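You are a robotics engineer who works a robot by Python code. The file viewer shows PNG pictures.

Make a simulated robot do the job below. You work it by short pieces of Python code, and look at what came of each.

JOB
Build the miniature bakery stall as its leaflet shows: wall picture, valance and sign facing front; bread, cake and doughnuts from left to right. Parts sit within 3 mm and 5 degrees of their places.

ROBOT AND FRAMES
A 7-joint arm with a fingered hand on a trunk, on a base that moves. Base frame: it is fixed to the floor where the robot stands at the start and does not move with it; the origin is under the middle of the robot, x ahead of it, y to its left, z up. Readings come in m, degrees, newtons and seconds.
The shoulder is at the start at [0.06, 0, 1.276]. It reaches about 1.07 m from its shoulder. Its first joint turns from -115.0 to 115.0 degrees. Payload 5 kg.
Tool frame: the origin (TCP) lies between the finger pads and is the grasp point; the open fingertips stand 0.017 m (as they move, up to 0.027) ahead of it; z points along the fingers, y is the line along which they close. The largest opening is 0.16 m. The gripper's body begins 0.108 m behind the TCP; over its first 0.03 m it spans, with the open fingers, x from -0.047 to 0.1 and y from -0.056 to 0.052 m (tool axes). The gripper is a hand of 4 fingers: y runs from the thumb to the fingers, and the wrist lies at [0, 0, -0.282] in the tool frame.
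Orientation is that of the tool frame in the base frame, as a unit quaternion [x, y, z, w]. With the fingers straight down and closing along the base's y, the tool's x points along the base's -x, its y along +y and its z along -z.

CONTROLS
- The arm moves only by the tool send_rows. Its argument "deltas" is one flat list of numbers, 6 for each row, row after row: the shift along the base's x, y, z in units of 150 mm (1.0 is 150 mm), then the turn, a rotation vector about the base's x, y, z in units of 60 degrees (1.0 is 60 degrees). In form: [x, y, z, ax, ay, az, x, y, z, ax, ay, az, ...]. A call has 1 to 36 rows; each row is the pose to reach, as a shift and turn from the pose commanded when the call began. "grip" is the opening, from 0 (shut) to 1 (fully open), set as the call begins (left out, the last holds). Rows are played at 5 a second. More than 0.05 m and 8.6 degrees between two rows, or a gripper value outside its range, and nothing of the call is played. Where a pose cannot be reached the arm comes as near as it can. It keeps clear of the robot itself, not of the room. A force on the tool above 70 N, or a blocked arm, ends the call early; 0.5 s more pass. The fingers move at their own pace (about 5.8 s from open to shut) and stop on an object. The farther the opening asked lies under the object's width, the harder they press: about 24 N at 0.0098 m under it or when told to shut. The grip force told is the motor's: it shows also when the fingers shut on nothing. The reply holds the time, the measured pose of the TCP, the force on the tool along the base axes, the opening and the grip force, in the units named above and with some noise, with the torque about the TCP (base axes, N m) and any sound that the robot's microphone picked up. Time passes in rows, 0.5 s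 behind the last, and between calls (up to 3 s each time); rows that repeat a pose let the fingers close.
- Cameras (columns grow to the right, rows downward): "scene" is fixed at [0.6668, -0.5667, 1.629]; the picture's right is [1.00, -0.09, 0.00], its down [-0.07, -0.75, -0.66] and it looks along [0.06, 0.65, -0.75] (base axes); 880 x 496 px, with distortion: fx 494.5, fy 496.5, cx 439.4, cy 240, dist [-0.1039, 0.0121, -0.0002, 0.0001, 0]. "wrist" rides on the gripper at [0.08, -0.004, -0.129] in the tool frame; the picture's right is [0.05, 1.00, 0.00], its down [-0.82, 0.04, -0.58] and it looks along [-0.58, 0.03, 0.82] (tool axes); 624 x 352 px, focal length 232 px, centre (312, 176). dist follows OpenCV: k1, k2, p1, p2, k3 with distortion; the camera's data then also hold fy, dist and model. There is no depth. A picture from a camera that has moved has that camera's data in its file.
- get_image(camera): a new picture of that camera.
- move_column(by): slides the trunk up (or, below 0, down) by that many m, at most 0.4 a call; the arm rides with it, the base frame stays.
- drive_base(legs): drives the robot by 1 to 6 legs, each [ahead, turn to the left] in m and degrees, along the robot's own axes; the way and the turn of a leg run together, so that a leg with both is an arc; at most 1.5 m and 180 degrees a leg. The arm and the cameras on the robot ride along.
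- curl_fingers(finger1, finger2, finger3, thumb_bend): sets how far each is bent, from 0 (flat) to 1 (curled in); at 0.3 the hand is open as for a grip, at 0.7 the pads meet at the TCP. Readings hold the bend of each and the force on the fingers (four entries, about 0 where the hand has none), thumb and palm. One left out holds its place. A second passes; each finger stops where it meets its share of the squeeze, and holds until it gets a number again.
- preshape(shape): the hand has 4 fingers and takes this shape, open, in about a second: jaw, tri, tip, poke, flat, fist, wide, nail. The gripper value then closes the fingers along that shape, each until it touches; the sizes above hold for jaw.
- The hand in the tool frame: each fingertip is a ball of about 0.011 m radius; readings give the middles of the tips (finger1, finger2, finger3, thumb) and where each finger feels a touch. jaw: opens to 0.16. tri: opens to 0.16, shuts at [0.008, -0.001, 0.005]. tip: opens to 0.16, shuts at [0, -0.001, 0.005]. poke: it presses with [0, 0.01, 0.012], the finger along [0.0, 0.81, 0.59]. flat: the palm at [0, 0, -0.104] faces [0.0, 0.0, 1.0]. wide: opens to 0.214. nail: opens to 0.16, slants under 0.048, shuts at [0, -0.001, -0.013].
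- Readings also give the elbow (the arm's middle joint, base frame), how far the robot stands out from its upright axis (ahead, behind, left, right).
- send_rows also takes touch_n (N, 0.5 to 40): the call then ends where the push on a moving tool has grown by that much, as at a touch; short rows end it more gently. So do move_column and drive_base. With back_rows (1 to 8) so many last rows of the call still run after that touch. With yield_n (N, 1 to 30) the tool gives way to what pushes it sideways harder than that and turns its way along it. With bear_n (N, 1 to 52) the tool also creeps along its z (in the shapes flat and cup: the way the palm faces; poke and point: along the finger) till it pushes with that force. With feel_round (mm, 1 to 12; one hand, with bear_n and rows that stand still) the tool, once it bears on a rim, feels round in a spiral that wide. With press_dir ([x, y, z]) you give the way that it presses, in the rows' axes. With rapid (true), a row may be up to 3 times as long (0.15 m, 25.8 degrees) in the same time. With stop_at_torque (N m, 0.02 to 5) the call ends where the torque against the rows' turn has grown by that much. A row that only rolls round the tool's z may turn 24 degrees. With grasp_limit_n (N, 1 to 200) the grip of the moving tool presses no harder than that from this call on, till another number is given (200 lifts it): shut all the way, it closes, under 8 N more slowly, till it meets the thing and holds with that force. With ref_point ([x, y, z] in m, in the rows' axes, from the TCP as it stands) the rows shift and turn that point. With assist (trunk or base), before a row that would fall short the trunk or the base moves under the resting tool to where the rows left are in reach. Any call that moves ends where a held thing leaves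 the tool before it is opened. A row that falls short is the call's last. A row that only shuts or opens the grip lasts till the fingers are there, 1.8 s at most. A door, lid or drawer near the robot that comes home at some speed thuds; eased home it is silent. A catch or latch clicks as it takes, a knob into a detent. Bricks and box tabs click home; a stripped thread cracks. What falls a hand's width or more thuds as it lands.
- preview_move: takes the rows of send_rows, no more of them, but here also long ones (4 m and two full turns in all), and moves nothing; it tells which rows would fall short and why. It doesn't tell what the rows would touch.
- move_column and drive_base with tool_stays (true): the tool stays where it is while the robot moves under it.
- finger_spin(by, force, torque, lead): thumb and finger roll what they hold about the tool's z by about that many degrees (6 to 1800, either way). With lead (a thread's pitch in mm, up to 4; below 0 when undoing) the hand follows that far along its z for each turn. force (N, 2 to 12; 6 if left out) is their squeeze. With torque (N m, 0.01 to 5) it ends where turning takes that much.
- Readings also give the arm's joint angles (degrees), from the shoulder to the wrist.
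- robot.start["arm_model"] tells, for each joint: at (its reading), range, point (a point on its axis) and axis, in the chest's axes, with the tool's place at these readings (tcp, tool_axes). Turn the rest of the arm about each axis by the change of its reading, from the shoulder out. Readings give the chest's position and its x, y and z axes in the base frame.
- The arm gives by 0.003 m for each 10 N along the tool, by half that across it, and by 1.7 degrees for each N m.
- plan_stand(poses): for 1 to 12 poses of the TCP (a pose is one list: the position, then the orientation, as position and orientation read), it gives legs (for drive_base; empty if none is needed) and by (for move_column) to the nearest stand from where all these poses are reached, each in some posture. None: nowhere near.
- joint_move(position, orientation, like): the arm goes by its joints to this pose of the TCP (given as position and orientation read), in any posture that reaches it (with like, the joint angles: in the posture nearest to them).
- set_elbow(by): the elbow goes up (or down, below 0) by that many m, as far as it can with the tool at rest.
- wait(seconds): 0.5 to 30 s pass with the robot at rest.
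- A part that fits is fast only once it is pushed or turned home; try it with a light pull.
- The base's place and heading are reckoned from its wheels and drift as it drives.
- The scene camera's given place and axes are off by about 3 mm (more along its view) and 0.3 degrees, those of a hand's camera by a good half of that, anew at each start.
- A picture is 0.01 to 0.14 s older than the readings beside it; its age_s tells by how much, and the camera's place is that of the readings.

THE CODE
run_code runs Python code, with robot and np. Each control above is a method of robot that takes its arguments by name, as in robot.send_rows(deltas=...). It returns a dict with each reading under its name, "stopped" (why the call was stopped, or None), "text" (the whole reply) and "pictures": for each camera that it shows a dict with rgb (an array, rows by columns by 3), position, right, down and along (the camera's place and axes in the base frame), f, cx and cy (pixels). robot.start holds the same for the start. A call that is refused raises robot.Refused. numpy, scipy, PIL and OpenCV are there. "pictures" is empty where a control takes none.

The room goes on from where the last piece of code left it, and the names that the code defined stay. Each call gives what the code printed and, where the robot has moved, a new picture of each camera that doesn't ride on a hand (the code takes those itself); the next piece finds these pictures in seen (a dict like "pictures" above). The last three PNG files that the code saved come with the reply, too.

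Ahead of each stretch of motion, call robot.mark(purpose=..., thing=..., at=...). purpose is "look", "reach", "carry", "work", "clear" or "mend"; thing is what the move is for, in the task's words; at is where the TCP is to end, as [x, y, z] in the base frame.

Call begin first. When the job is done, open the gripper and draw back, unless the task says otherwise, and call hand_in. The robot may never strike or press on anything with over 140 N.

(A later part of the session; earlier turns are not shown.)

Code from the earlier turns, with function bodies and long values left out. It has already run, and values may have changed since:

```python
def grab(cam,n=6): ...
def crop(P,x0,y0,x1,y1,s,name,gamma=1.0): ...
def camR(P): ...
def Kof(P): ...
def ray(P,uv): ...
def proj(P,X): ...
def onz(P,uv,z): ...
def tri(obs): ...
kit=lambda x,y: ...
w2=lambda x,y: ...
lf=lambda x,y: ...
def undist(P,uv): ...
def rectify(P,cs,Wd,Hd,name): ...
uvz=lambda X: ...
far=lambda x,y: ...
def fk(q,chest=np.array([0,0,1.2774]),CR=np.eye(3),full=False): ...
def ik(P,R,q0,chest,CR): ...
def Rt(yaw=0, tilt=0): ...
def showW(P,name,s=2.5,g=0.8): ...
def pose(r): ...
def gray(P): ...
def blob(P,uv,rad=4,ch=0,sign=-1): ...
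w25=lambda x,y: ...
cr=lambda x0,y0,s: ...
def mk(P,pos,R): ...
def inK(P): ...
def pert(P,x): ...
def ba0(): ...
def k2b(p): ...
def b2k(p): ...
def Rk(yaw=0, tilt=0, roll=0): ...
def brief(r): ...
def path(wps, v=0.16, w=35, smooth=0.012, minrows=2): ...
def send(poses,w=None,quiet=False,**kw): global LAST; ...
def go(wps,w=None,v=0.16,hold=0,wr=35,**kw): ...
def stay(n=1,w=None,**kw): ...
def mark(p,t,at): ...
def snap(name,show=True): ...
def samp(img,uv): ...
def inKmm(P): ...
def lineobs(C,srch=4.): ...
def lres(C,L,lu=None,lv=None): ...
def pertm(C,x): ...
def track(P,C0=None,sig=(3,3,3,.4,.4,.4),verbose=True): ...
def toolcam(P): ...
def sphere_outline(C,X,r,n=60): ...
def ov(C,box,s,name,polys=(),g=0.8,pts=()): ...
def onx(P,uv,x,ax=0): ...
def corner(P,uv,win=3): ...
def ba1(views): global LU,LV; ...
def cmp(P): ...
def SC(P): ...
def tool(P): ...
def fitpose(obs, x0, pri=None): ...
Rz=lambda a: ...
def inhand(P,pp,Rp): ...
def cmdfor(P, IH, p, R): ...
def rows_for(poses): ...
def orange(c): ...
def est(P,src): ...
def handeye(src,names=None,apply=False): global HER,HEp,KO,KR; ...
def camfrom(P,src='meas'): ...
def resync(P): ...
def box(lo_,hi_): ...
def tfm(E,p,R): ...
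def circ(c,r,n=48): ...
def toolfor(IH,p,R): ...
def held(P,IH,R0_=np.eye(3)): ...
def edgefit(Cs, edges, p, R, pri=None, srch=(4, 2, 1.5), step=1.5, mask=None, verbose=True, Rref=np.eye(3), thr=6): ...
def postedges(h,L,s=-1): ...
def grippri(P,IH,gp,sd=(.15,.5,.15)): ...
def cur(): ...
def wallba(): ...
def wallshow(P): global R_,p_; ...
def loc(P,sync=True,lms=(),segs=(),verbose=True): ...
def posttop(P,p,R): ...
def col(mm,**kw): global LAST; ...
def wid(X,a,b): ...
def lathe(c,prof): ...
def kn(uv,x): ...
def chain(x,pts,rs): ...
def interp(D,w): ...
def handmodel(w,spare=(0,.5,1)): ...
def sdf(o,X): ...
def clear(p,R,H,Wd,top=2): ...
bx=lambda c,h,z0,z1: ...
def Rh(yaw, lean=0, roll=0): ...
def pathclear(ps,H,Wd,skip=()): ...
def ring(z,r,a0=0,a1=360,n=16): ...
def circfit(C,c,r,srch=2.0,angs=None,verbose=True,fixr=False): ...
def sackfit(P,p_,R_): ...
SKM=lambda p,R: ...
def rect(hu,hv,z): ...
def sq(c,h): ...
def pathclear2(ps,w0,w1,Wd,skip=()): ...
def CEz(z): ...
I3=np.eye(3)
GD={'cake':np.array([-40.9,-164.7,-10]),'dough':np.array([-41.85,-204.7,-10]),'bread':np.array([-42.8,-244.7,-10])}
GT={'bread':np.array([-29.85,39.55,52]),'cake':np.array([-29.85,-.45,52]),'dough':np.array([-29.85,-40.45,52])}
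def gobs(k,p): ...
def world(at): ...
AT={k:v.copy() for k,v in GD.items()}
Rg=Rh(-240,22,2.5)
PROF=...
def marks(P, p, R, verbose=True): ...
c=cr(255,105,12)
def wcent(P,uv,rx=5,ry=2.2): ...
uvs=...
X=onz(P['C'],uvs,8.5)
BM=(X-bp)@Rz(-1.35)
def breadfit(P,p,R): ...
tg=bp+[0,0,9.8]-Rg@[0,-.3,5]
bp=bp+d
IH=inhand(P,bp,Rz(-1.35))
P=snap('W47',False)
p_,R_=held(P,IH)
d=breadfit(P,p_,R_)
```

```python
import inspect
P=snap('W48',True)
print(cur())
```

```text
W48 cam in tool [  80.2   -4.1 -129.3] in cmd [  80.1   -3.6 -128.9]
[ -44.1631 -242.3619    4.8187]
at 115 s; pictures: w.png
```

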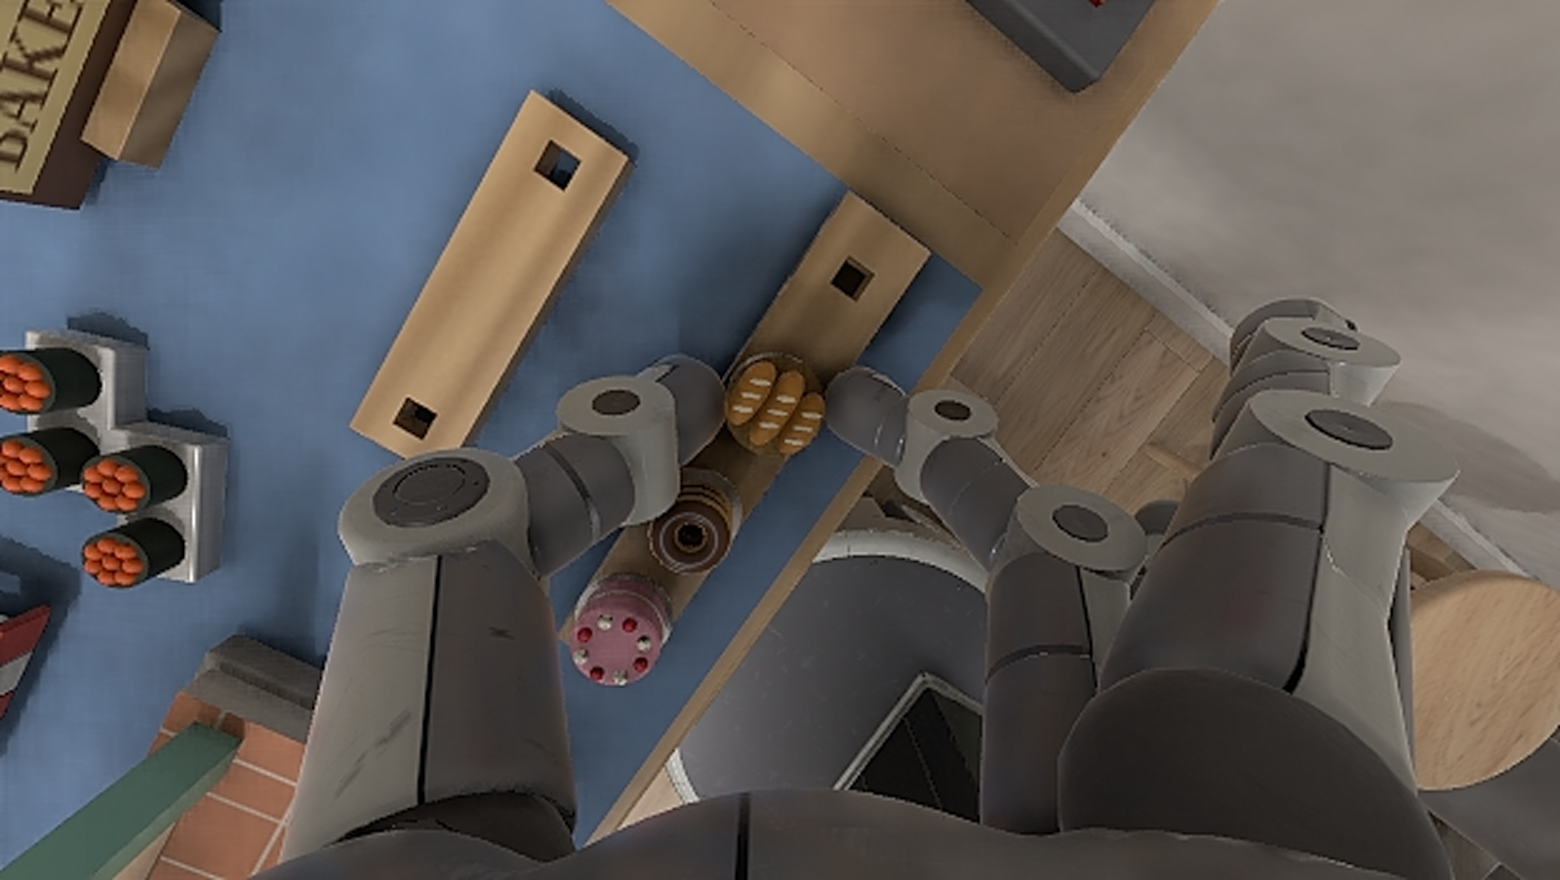

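```python
mark('mend','bread',cur()+[0,0,3])
stay(1,w=31)
col(2.8)
r=stay(3,w=0,grasp_limit_n=8)
print(r['touch'])
P=snap('W49',False);loc(P,sync=False)
breadfit(P,bp,Rz(-1.35))
ov(P['C'],(250,110,380,220),9,'a.png')
```

```text
t 116.3 K [ -42.5 -242.3    5. ] cmd [ -44.2 -242.4    4.8] drot [ 0.01 -0.04  0.2 ] F [ 0.8 -0.4 -0.5] Tq [0. 0. 0.] w 0.0309 ff 0.1 stop None
   tips [[0.7, 26.6, 6.6], [0.4, -28.8, 4.6]] fF [0.1, 0.0, 0.0, 0.0, 0.0, 0.2] q [3.3, 57.9, -44.2, 116.7, 94.8, 25.9, 19.0] chz 1.225 {'mean force': [-0.54, -0.47, 0.86], "joints allow a turn about the tool's z of": [220.0, -190.0]}
t 116.8 K [ -42.7 -241.9    8.6] cmd [ -44.2 -242.4    7.6] drot [ 0.01 -0.04  0.2 ] F [-0.6  0.4  0.3] Tq [ 0.04 -0.   -0.02] w 0.03 ff 0.1 stop None
   tips [[0.7, 26.6, 6.6], [0.3, -28.3, 4.3]] fF [0.0, 0.0, 0.0, 0.1, 0.1, 0.0] q [3.2, 57.5, -44.3, 116.8, 94.1, 25.8, 19.5] chz 1.225 
t 118.5 K [ -42.8 -241.9    8.4] cmd [ -44.2 -242.4    7.6] drot [ 0.01 -0.04  0.2 ] F [-0.9 -0.3 -0.8] Tq [-0.01  0.03 -0.01] w 0.0222 ff 8.1 stop None
   tips [[0.1, 20.7, 5.6], [-0.2, -23.6, 4.2]] fF [0.0, 7.3, 0.0, 0.1, 6.9, 0.0] q [3.2, 57.5, -44.3, 116.8, 94.1, 25.8, 19.5] chz 1.225 {'mean force': [0.06, -0.02, 0.29], 'touch': [None, [0.001, 0.0131, 0.0063], None, [-0.0008, -0.0127, 0.004]], "joints allow a turn about the tool's z of": [220.0, -190.0]}
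[None, [0.001, 0.0131, 0.0063], None, [-0.0008, -0.0127, 0.004]]
W49 cam in tool [  78.7   -3.9 -127.5] in cmd [  79.2   -5.2 -128.2]
nL 44 d [ 0.02 -0.13 -0.17 -0.03 -0.01  0.01] {}
vis [ -43.3 -242.1    7.4] | cam [-0.7  3.8 -1. ] [ 0.17 -0.03 -0.02] | meas [0.4 0.2 1. ] [ 0.03 -0.06 -0.04] | cmd [-0.9 -0.2  0.2] [ 0.02 -0.01 -0.24] | fk [-0.5  0.2 -0.6] [0.04 0.08 0.02]
top shift [-0.48  0.39  0.  ] sd [0.2  0.11 0.  ] yaw 0.9 scale 0.985
at 119 s; pictures: scene, a.png
```

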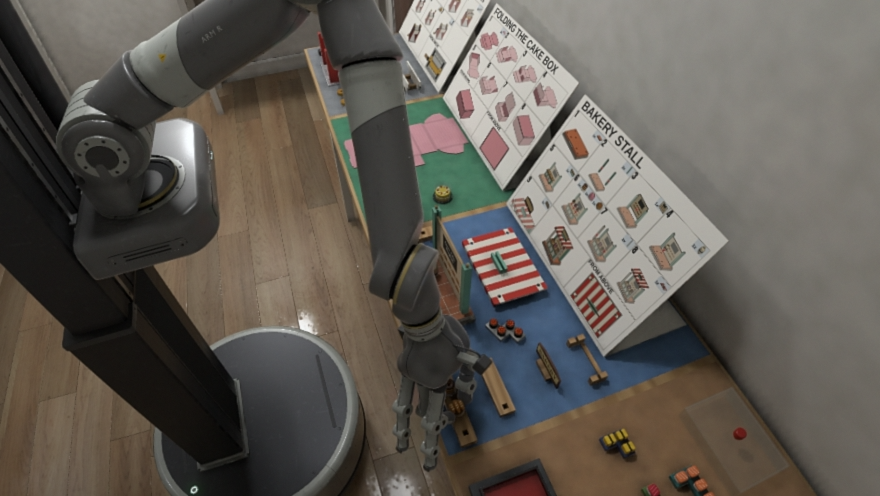

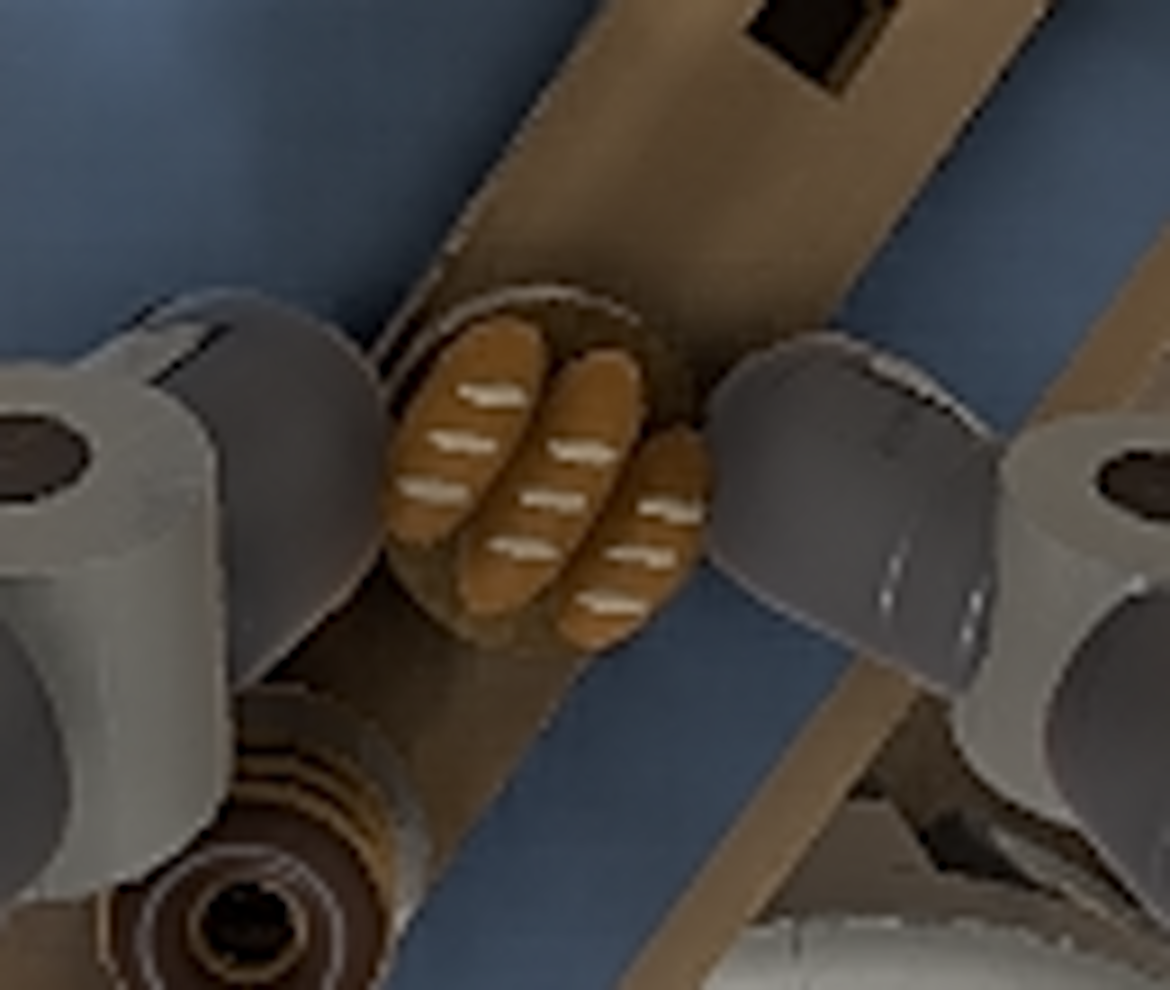

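```python
bp2=bp+[-.3,.3,0];IH=inhand(P,bp2,Rz(-1.0));resync(P)
pt,Rt_=toolfor(IH,GT['bread']+[0,0,11],I3)
mark('carry','bread',pt-[0,0,11])
col(12)
P=snap('W50',False);loc(P)
p,R=held(P,IH);breadfit(P,p,R)
ov(P['C'],(250,110,380,220),9,'a.png')
Wd=world({k:AT[k] for k in('cake','dough')})
wps=[(cur()+[-3,3,35],None),((pt[0]-20,-150,pt[2]+15),Rt_),((pt[0]-15,10,pt[2]+15),Rt_),(pt+[0,0,8],Rt_,.08),(pt,Rt_,.04)]
ps=path(wps);print(pt,len(ps),pathclear(ps,handmodel(23),Wd))
print(robot.preview_move(deltas=rows_for(ps))['text'])
```

```text
t 119.4 K [ -44.4 -242.1   19.5] cmd [ -43.3 -242.1   19.4] drot [ 0.03 -0.06 -0.04] F [ 0.2 -0.6 -1.2] Tq [-0.   -0.01  0.01] w 0.0222 ff 8.2 stop None
   tips [[0.1, 20.7, 5.6], [-0.2, -23.6, 4.2]] fF [0.1, 6.7, 0.0, 0.0, 6.8, 0.0] q [3.0, 58.1, -44.6, 116.7, 94.9, 26.3, 19.0] chz 1.2393 {'touch': [None, [0.0016, 0.0138, 0.0056], None, [-0.0008, -0.0135, 0.0039]]}
W50 cam in tool [  79.7   -4.8 -129. ] in cmd [  79.2   -3.7 -129.2]
nL 38 d [-0.09 -0.01 -0.01 -0.    0.01  0.  ] {}
vis [ -43.8 -242.1   19.1] | cam [-0.4  3.9  0. ] [ 0.23 -0.07  0.01] | meas [-0.5 -0.   0.4] [ 0.02 -0.02  0.04] | cmd [ 0.5 -0.1  0.3] [-0.01  0.04  0.08] | fk [ 0.8  0.1 -0.4] [-0.01  0.   -0.05]
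held at [ -43.88 -243.72    2.74] [ 0.01 -0.04 -1.08]
top shift [-0.07  0.1   0.  ] sd [0.21 0.07 0.  ] yaw 0.6 scale 0.985
[-29.8147  41.1735  79.3727] 15 [(7.2, 'thumb', 'BL', 13), (10.2, 'thumb', 'dough', 0), (10.9, 'thumb', 'counter', 14), (12.3, 'f2', 'counter', 14)]
every row is in reach
fingertips at the last pose, as now bent (base frame): [[0.616, -0.063, 0.934], [0.65, 0.012, 0.917], [0.576, -0.024, 0.911], [0.679, 0.044, 0.917]]
at 119 s; pictures: scene, a.png
```

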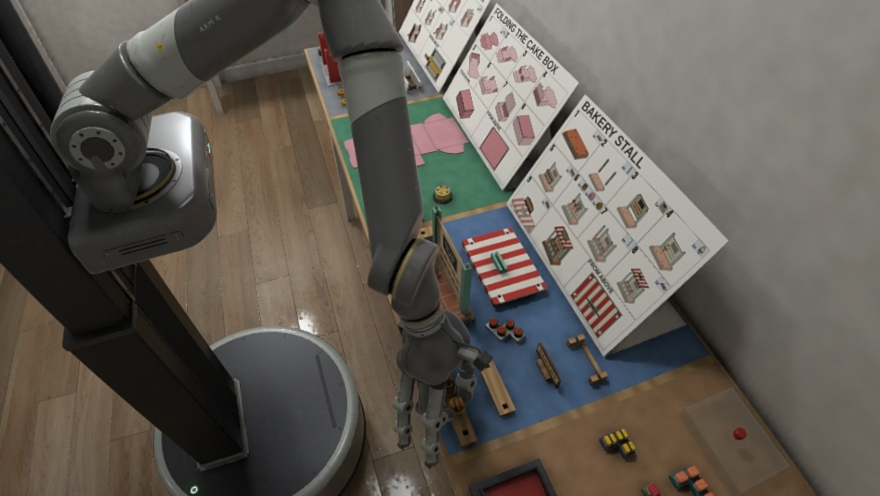

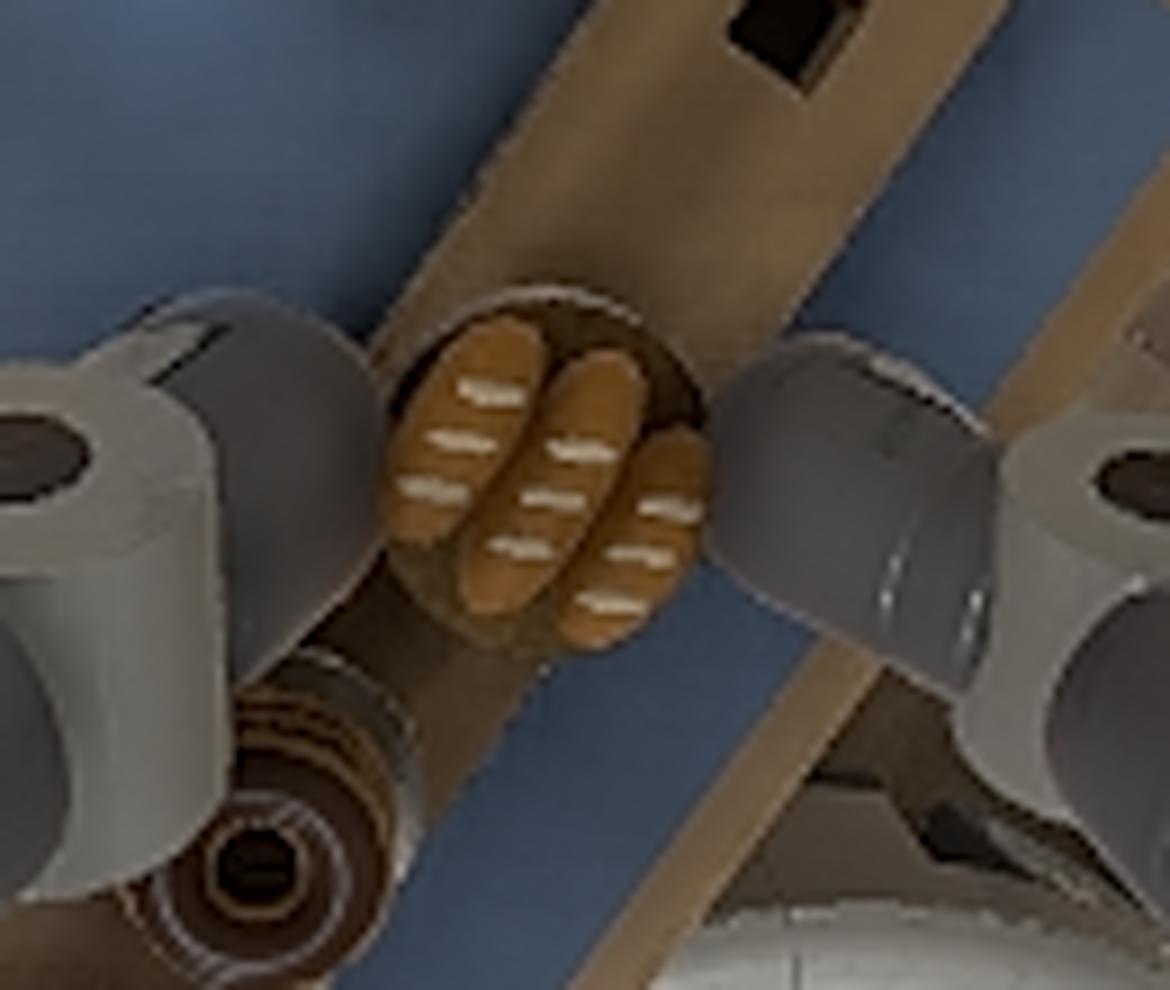

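```python
pt,Rt_=toolfor(IH,GT['bread']+[0,0,12],Rz(-.3))
wps=[(cur()+[-3,3,35],None),((pt[0]-20,-150,pt[2]+15),Rt_),((pt[0]-15,10,pt[2]+15),Rt_),(pt+[0,0,8],Rt_,.08),(pt,Rt_,.04)]
go(wps)
P=snap('W51');loc(P,lms=['gcake','gdough','FL','FR'])
p,R=held(P,IH);breadfit(P,p,R)
ov(P['C'],(230,60,400,220),7,'a.png',[circ(GT[k],3.3) for k in GT]+[(circ(p+[0,0,1],14),1)])
```

```text
t 122.8 K [-29.   40.   82.6] cmd [-29.8  41.2  80.4] drot [-0.27 -0.17  0.21] F [-0.4 -0.3  0.8] Tq [ 0.    0.01 -0.03] w 0.0222 ff 8.1 stop None
   tips [[0.1, 20.7, 5.6], [-0.2, -23.6, 4.2]] fF [0.0, 6.8, 0.0, 0.1, 6.8, 0.0] q [-45.9, 45.9, -53.5, 136.6, 72.8, 17.2, 73.2] chz 1.2393 {'touch': [None, [0.0011, 0.013, 0.0065], None, [-0.0011, -0.0133, 0.0035]], "joints allow a turn about the tool's z of": [110.0, -360.0]}
W51 cam in tool [  79.2   -2.6 -128.2] in cmd [  80.5   -2.7 -130.2]
nL 242 d [-0.94  0.15  0.53 -0.    0.04 -0.01] {'gcake': [0.1, -0.1], 'gdough': [0.0, -0.1]}
vis [-30.3  40.7  82.5] | cam [-0.9  2.7 -1.1] [ 0.33 -0.09  0.05] | meas [ 1.3 -0.6  0.1] [-0.05 -0.14 -0.05] | cmd [ 0.5  0.5 -2.2] [ 0.22  0.04 -0.26] | fk [ 0.8  0.3 -1.2] [0.05 0.05 0.06]
held at [-30.34  39.    66.16] [-0.22 -0.04 -0.04]
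top shift [-0.08  0.1   0.  ] sd [0.24 0.09 0.  ] yaw 0.5 scale 0.982
at 123 s; pictures: scene, w.png, a.png
```

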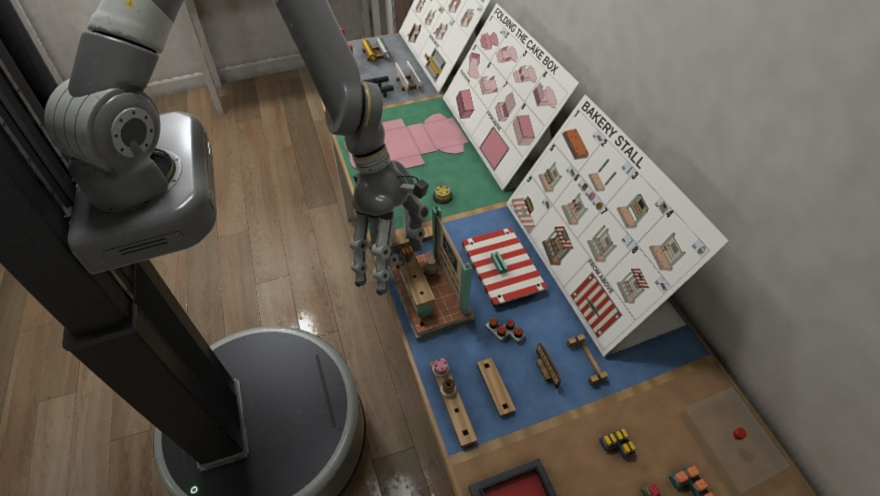

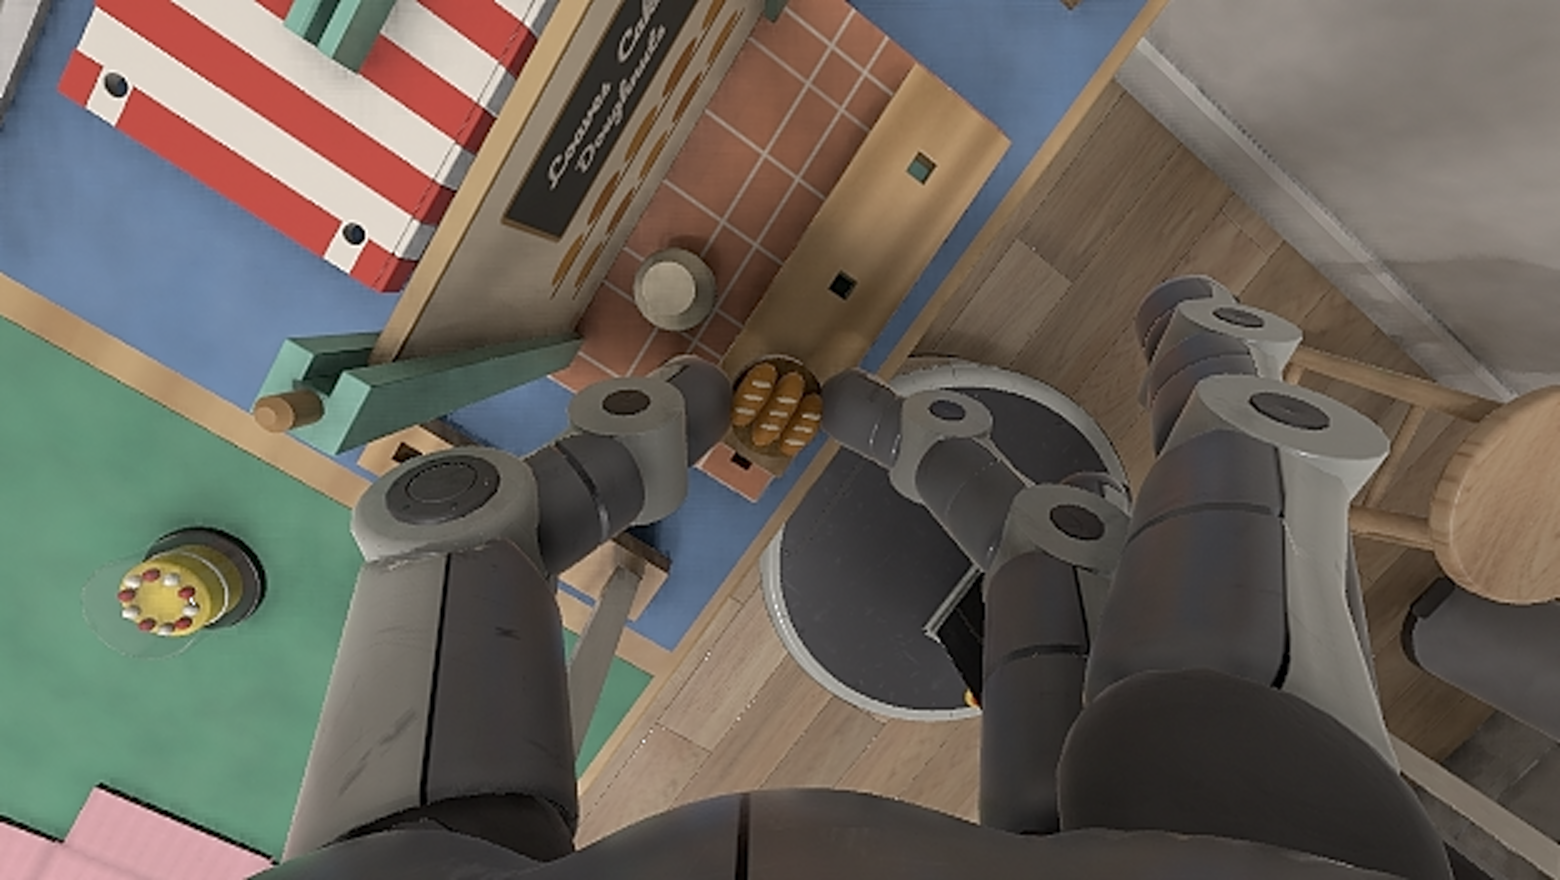

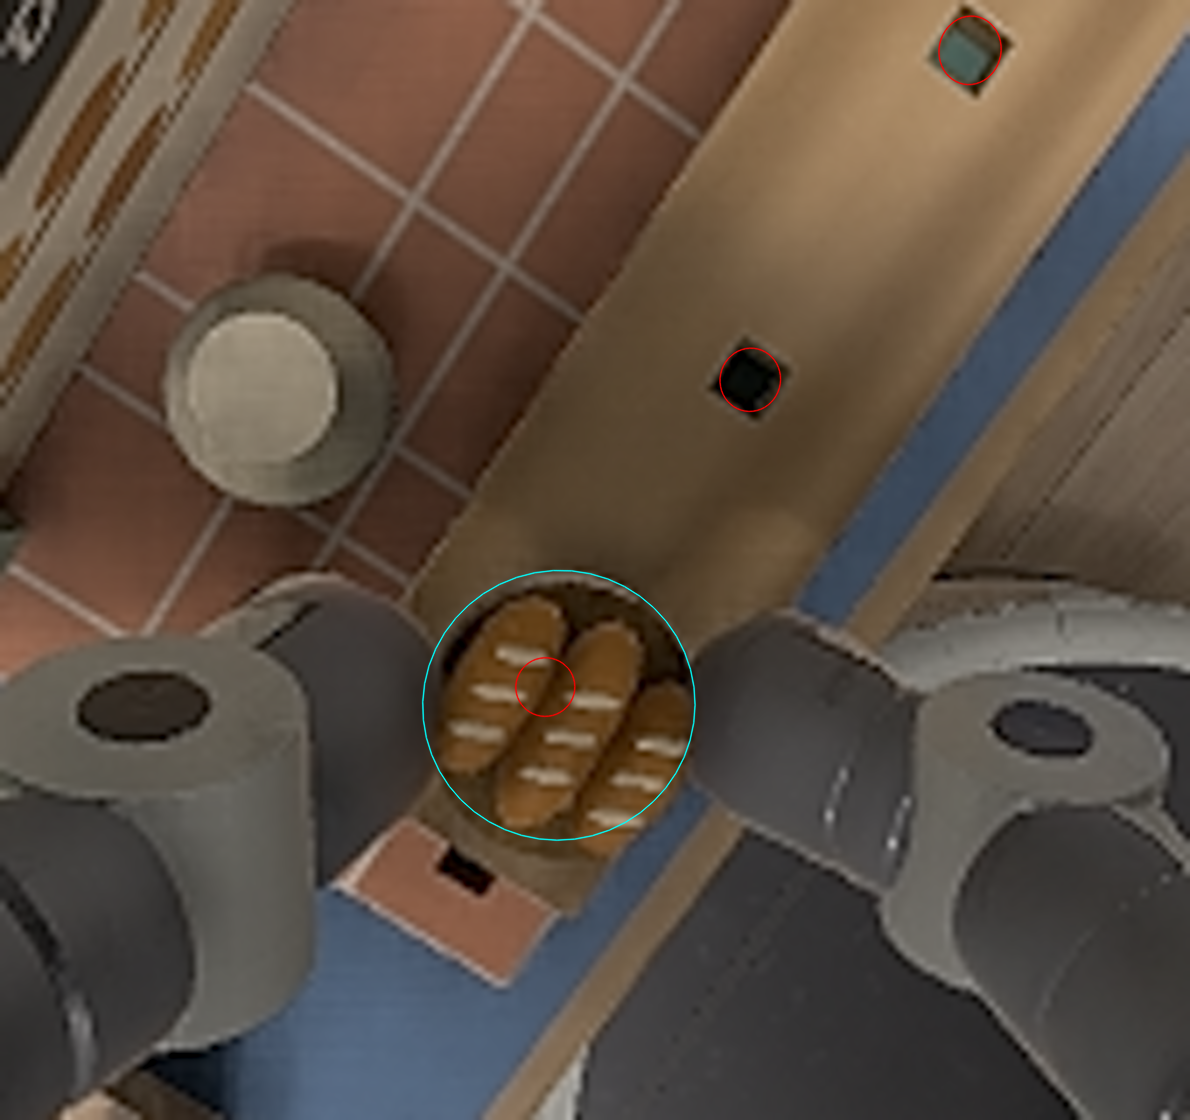

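```python
r=col(-14.6,touch_n=3);print(r.get('touch'))
P=snap('W52',False);loc(P,lms=['gcake','gdough'])
p,R=held(P,IH);breadfit(P,p,R)
ov(P['C'],(230,60,400,220),7,'a.png',[circ(GT[k],3.3) for k in ('cake','dough')]+[(circ(GT['bread']+[0,0,1],14),1)])
```

```text
t 124.2 K [-29.1  39.8  72.8] cmd [-30.3  40.7  72.8] drot [ 0.17  0.12 -0.18] F [-0.1 -0.1  0.1] Tq [ 0.01 -0.01 -0.01] w 0.0222 ff 8.4 stop the force on the tool changed by as much as was asked; the commanded pose is now the measured one
   tips [[0.1, 20.7, 5.6], [-0.2, -23.6, 4.2]] fF [0.1, 7.1, 0.0, 0.0, 7.2, 0.1] q [-46.5, 46.0, -54.3, 136.6, 71.9, 17.8, 73.9] chz 1.2296 {'touch': [None, [0.0015, 0.0124, 0.0062], None, [-0.0013, -0.0134, 0.0043]]}
[None, [0.0015, 0.0124, 0.0062], None, [-0.0013, -0.0134, 0.0043]]
W52 cam in tool [  78.3   -3.8 -129.7] in cmd [  80.1   -4.3 -128.9]
nL 227 d [-0.53  1.13 -0.25 -0.03 -0.01  0.12] {'gcake': [0.1, -0.0], 'gdough': [0.0, -0.0]}
vis [-29.9  41.   73.2] | cam [-0.5  3.4 -0.6] [ 0.25 -0.11 -0.03] | meas [ 0.9 -1.2 -0.4] [ 0.09  0.06 -0.17] | cmd [-0.4 -0.3 -0.3] [-0.07 -0.06  0.01] | fk [ 0.3 -0.8  0.9] [-0.04 -0.04 -0.07]
held at [-29.97  39.31  56.8 ] [-0.15  0.02 -0.05]
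top shift [ 0.11  0.13 -0.  ] sd [0.28 0.09 0.  ] yaw 0.1 scale 0.978
at 124 s; pictures: scene, a.png
```

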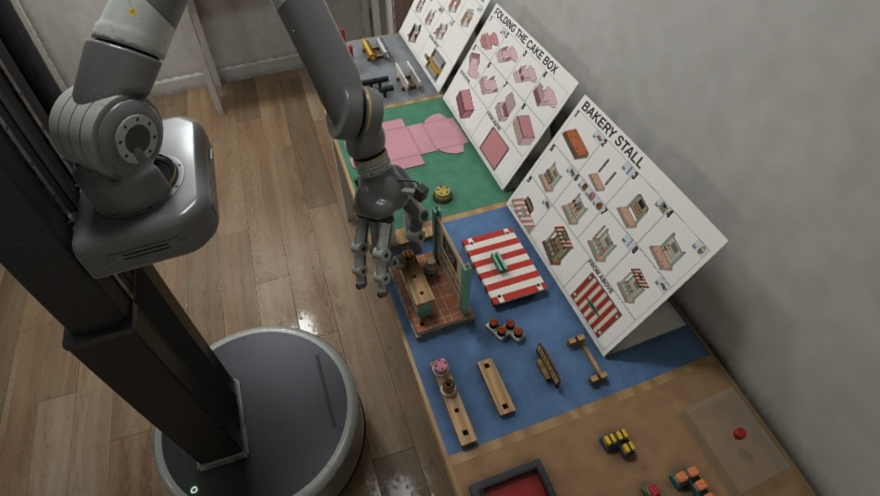

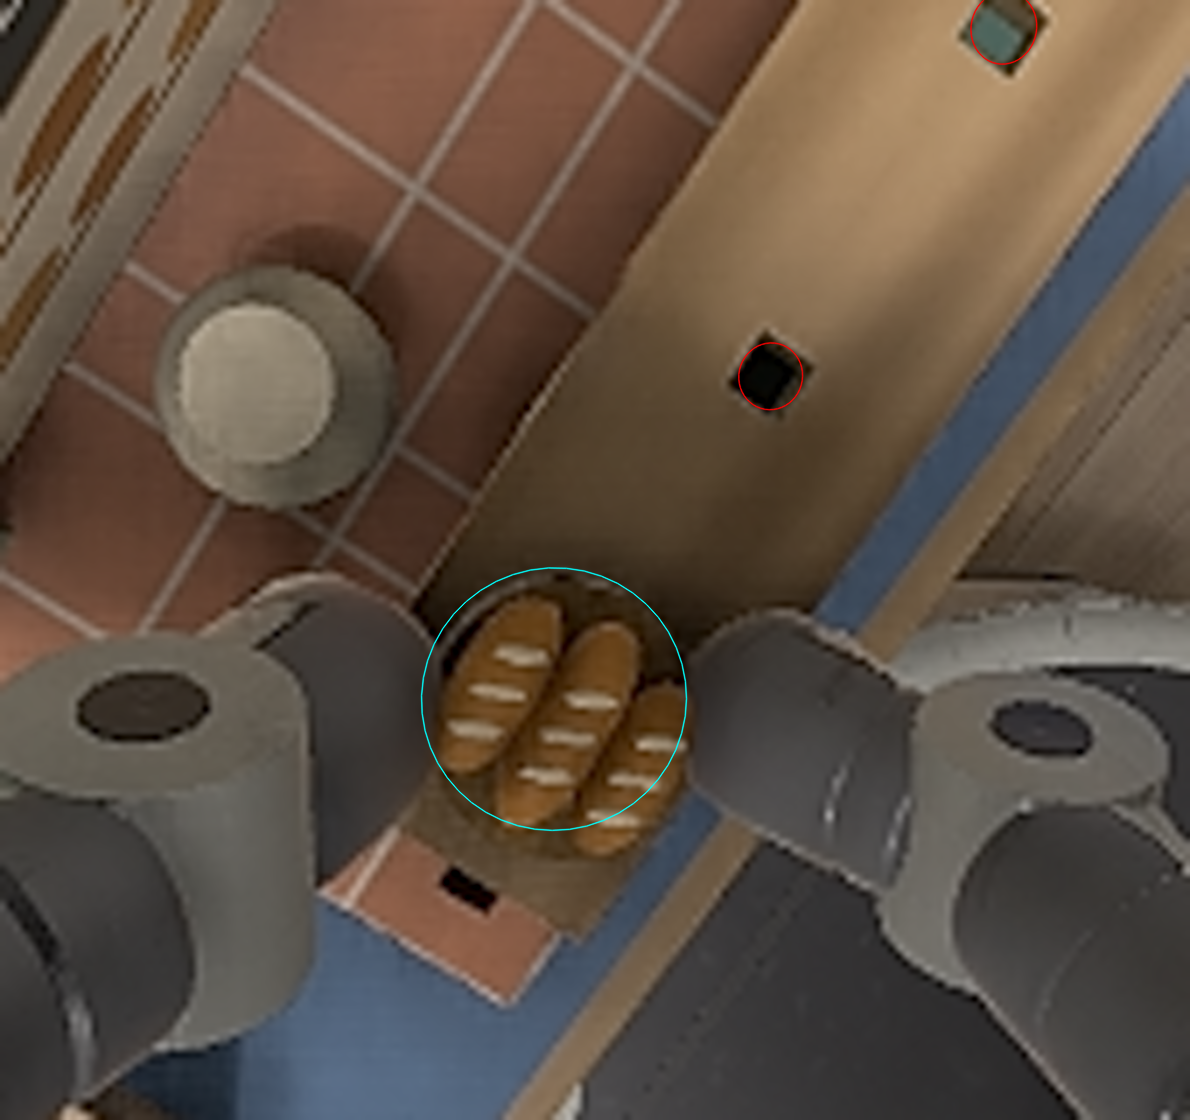

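```python
r=col(-5.2,touch_n=4);print(r.get('touch'))
P=snap('W53',False);loc(P,lms=['gcake','gdough'])
p,R=held(P,IH);breadfit(P,p,R)
ov(P['C'],(230,60,400,220),7,'a.png',[circ(GT[k],3.3) for k in ('cake','dough')]+[(circ(GT['bread']+[0,0,1],14),1)])
```

```text
t 125.2 K [-29.2  41.7  70.8] cmd [-29.9  41.   73.1] drot [ 0.09  0.06 -0.17] F [-0.3  0.9  1.7] Tq [-0.04  0.06 -0.02] w 0.0223 ff 7.7 stop the force on the tool changed by as much as was asked; the commanded pose is now the measured one
   tips [[0.1, 20.7, 5.6], [-0.2, -23.6, 4.2]] fF [0.1, 8.9, 0.0, 0.1, 7.4, 0.1] q [-46.2, 46.1, -53.8, 136.6, 72.5, 17.5, 73.5] chz 1.2295 {'touch': [None, [-0.0018, 0.0142, 0.0079], None, [-0.0011, -0.0129, 0.0046]]}
[None, [-0.0018, 0.0142, 0.0079], None, [-0.0011, -0.0129, 0.0046]]
W53 cam in tool [  80.7   -1.7 -129.8] in cmd [  80.    -2.8 -127.7]
nL 229 d [-0.11 -0.08  0.07 -0.05  0.03  0.13] {'gcake': [-0.2, -0.2], 'gdough': [-0.1, 0.0]}
vis [-30.1  40.9  71.4] | cam [-1.   2.5  0.3] [ 0.31 -0.22 -0.01] | meas [ 0.9  0.8 -0.6] [ 0.12 -0.03 -0.21] | cmd [0.1 0.1 1.7] [ 0.03 -0.09 -0.04] | fk [-0.4 -0.3  0.5] [-0.03 -0.04 -0.04]
held at [-30.14  39.23  55.04] [-0.18  0.11 -0.01]
top shift [ 0.19  0.22 -0.  ] sd [0.22 0.1  0.  ] yaw 0.2 scale 0.987
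at 125 s; pictures: scene, a.png
```

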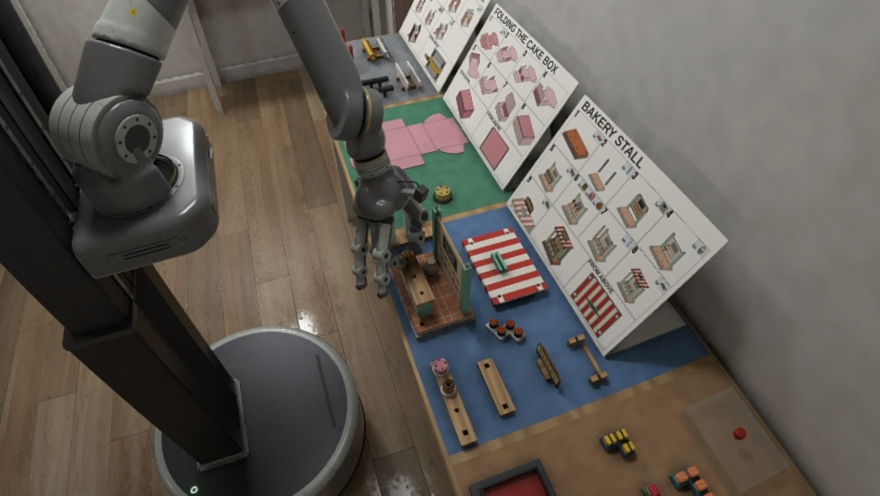

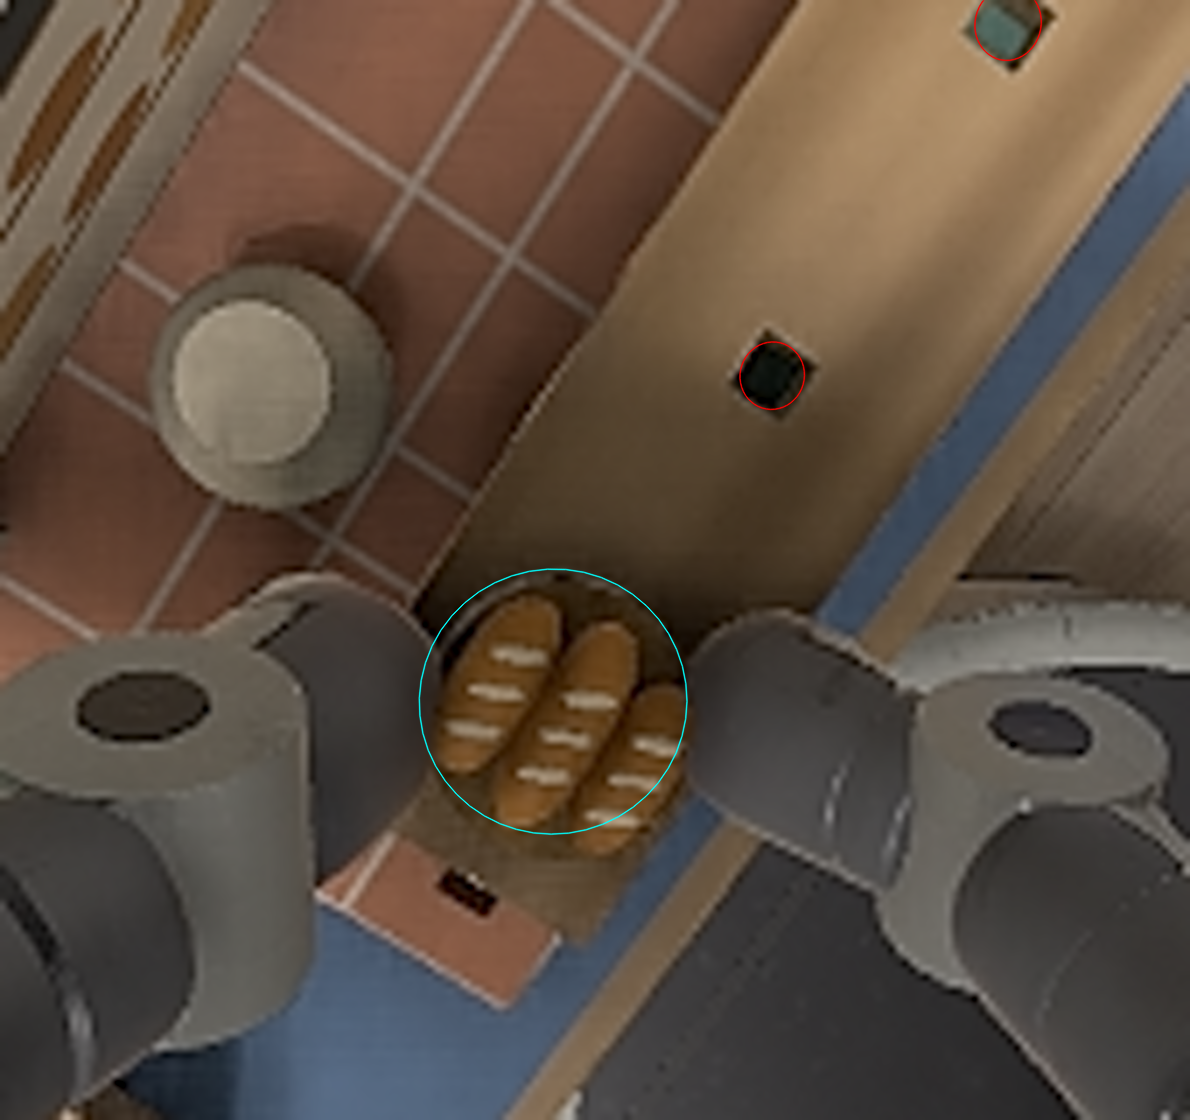

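```python
mark('clear','bread',cur()+[0,0,30])
r=stay(1,w=33);print(r.get('touch'))
P=snap('W54',False);loc(P,lms=['gcake','gdough'])
breadfit(P,GT['bread'],I3)
ov(P['C'],(230,60,400,220),7,'a.png',[circ(GT[k],3.3) for k in ('cake','dough')]+[(circ(GT['bread']+[0,0,1],14),1)])
ov(SC(P),(370,220,470,320),10,'b.png',[(circ(GT['bread']+[0,0,0],14),1)])
```

```text
t 126.5 K [-29.1  41.7  70.6] cmd [-30.1  40.9  71.4] drot [ 0.12 -0.03 -0.21] F [-0.4 -0.1 -0.1] Tq [-0.03  0.02 -0.04] w 0.033 ff 0.0 stop None
   tips [[-0.5, 26.2, 5.8], [0.1, -29.1, 4.2]] fF [0.1, 0.1, 0.0, 0.0, 0.0, 0.0] q [-46.1, 46.0, -53.7, 136.6, 72.7, 17.4, 73.3] chz 1.2296 {'mean force': [0.13, -0.02, 0.62], "joints allow a turn about the tool's z of": [110.0, -360.0]}
None
W54 cam in tool [  80.7   -1.7 -129.7] in cmd [  80.5   -2.7 -129. ]
nL 232 d [-0.41 -0.22 -0.07 -0.02 -0.01  0.06] {'gcake': [0.1, -0.1], 'gdough': [-0.1, 0.1]}
vis [-29.9  40.9  71.2] | cam [-1.   2.5  0.2] [ 0.3  -0.18  0.03] | meas [ 0.9  0.8 -0.6] [ 0.08  0.04 -0.16] | cmd [-0.2 -0.   0.2] [-0.05  0.07  0.05] | fk [-0.  -0.2  0.8] [-0.04 -0.03  0.04]
top shift [-0.33  0.15  0.  ] sd [0.15 0.17 0.  ] yaw 0.7 scale 1.007
at 126 s; pictures: scene, a.png, b.png
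```

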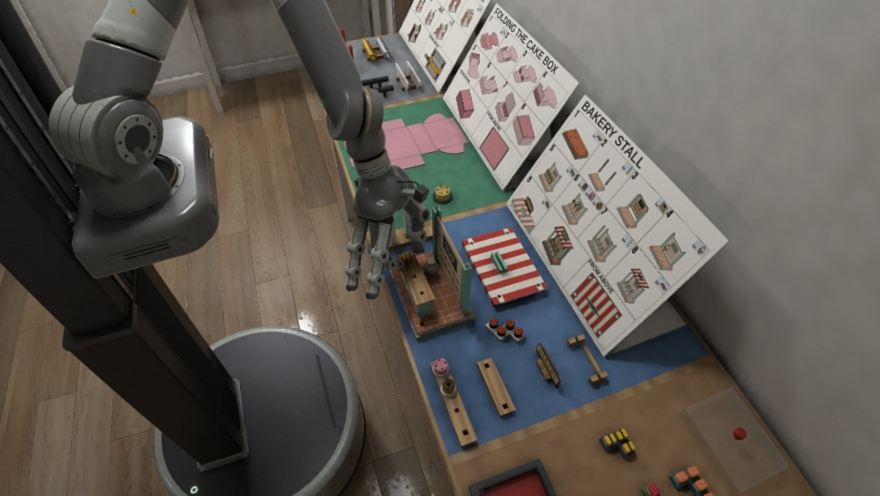

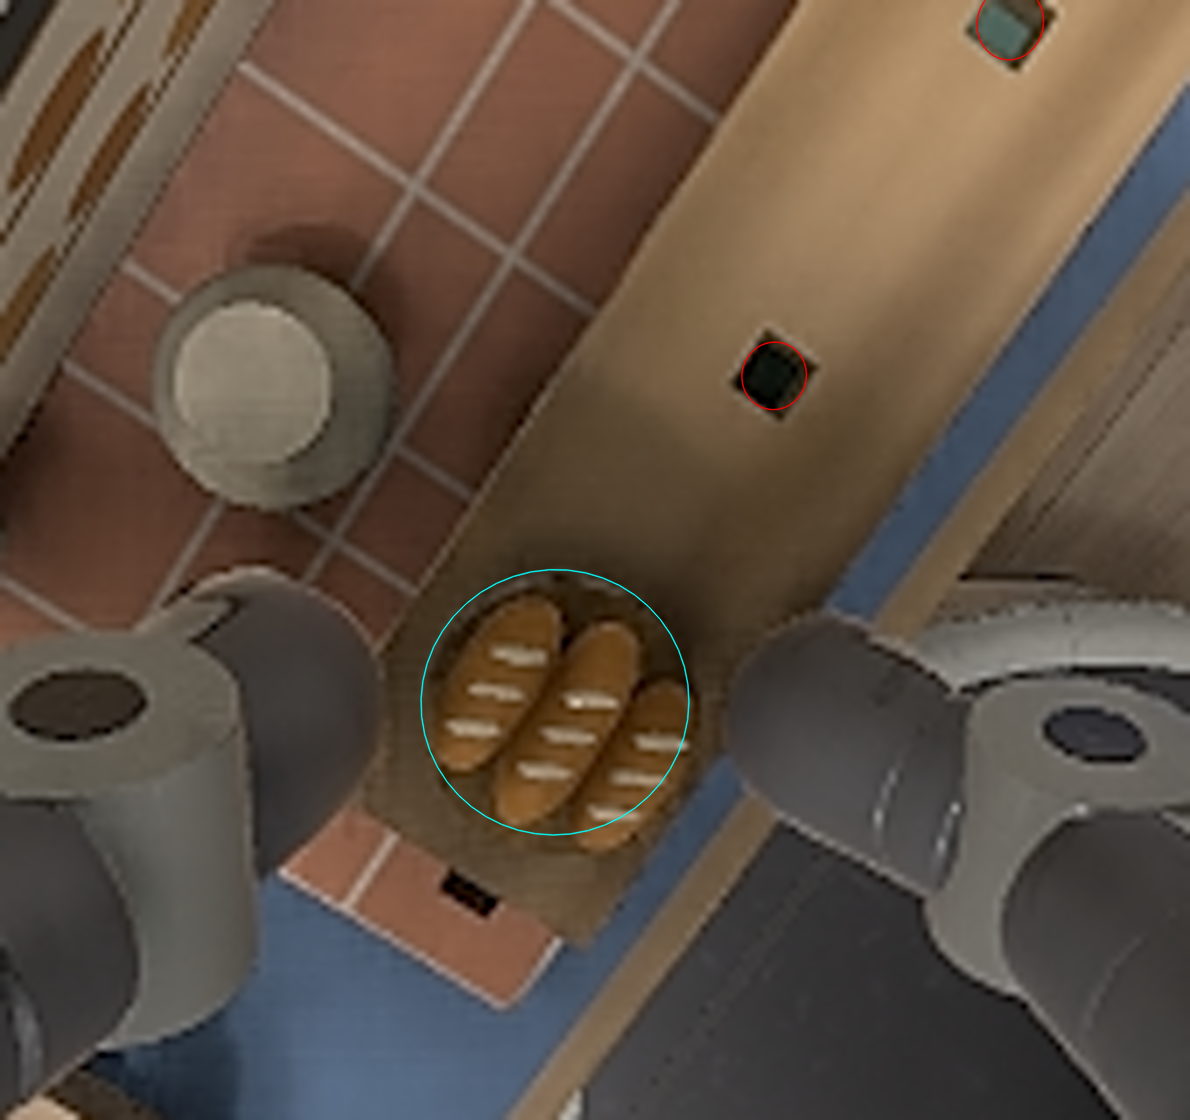

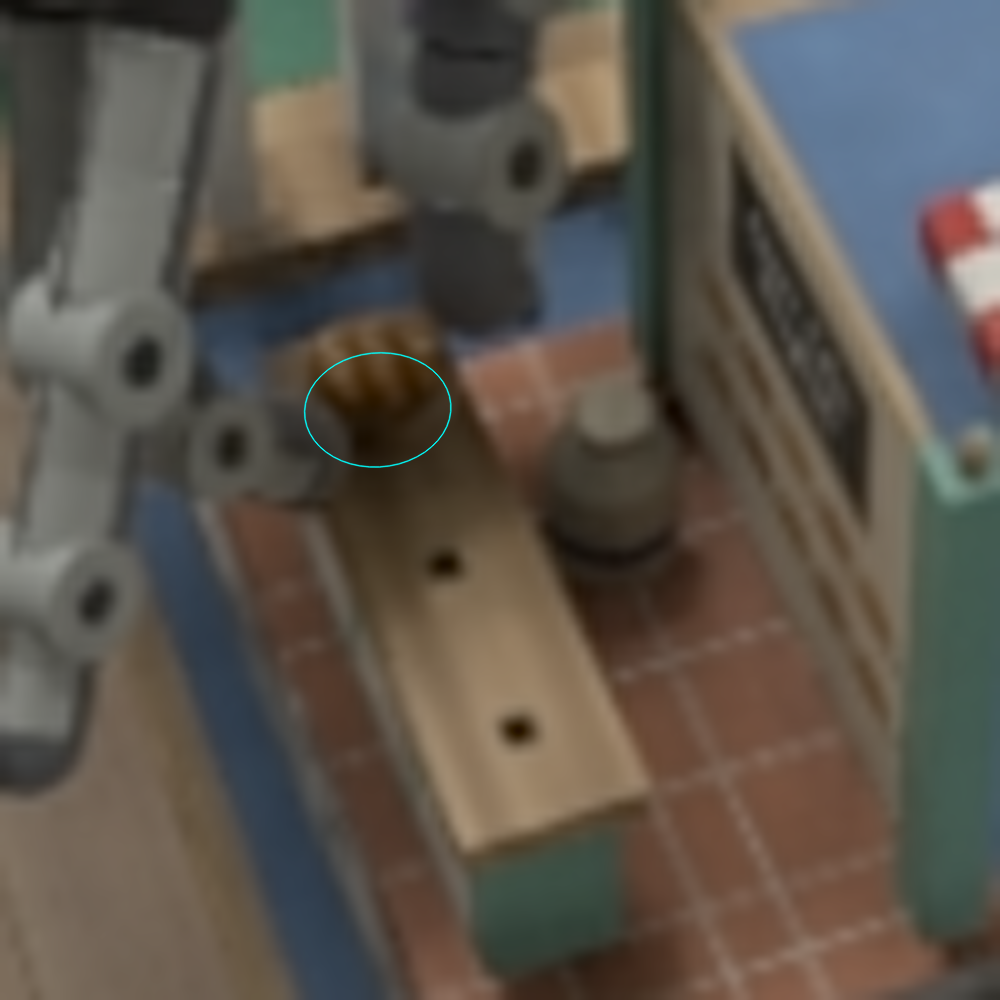

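```python
AT['bread']=GT['bread'].copy()
Wd=world(AT)
def gpose(c,h): return np.array(c)+[0,0,h]-Rg@np.array([0,-1.0,5.0])
print(gpose(bp2,11.8), GD)
cp0=np.array([-41.1,-164.2,-9.]);pg=gpose(cp0,13.2)
c0=cur()
wps=[(c0+[0,0,22],Rg,.08),(c0+[-14,-35,30],None),((-52,-130,85),None),(pg+[0,0,45],None),(pg+[0,0,22],None,.09),(pg,None,.04)]
ps=path(wps);print(pg,len(ps),pathclear(ps,handmodel(34),Wd),pathclear(ps,handmodel(34),Wd,skip=('cake','bread')))
print(robot.preview_move(deltas=rows_for(ps))['text'])
```

```text
[ -44.9721 -242.5344    7.4751] {'cake': array([ -40.9, -164.7,   -9. ]), 'dough': array([ -41.85, -204.7 ,   -9.  ]), 'bread': array([ -42.8, -244.7,   -9. ])}
[ -42.7266 -162.9763    8.8751] 15 [(1.4, 'f2', 'bread', 0), (4.0, 'f2', 'cake', 13), (4.9, 'thumb', 'BL', 1), (5.2, 'thumb', 'bread', 0)] [(4.9, 'thumb', 'BL', 1), (6.3, 'f2', 'holder', 14), (6.5, 'thumb', 'counter', 0), (6.6, 'thumb', 'holder', 14)]
every row is in reach
fingertips at the last pose, as now bent (base frame): [[0.638, -0.273, 0.877], [0.687, -0.192, 0.846], [0.599, -0.233, 0.853], [0.725, -0.153, 0.846]]
at 126 s; pictures: scene
```

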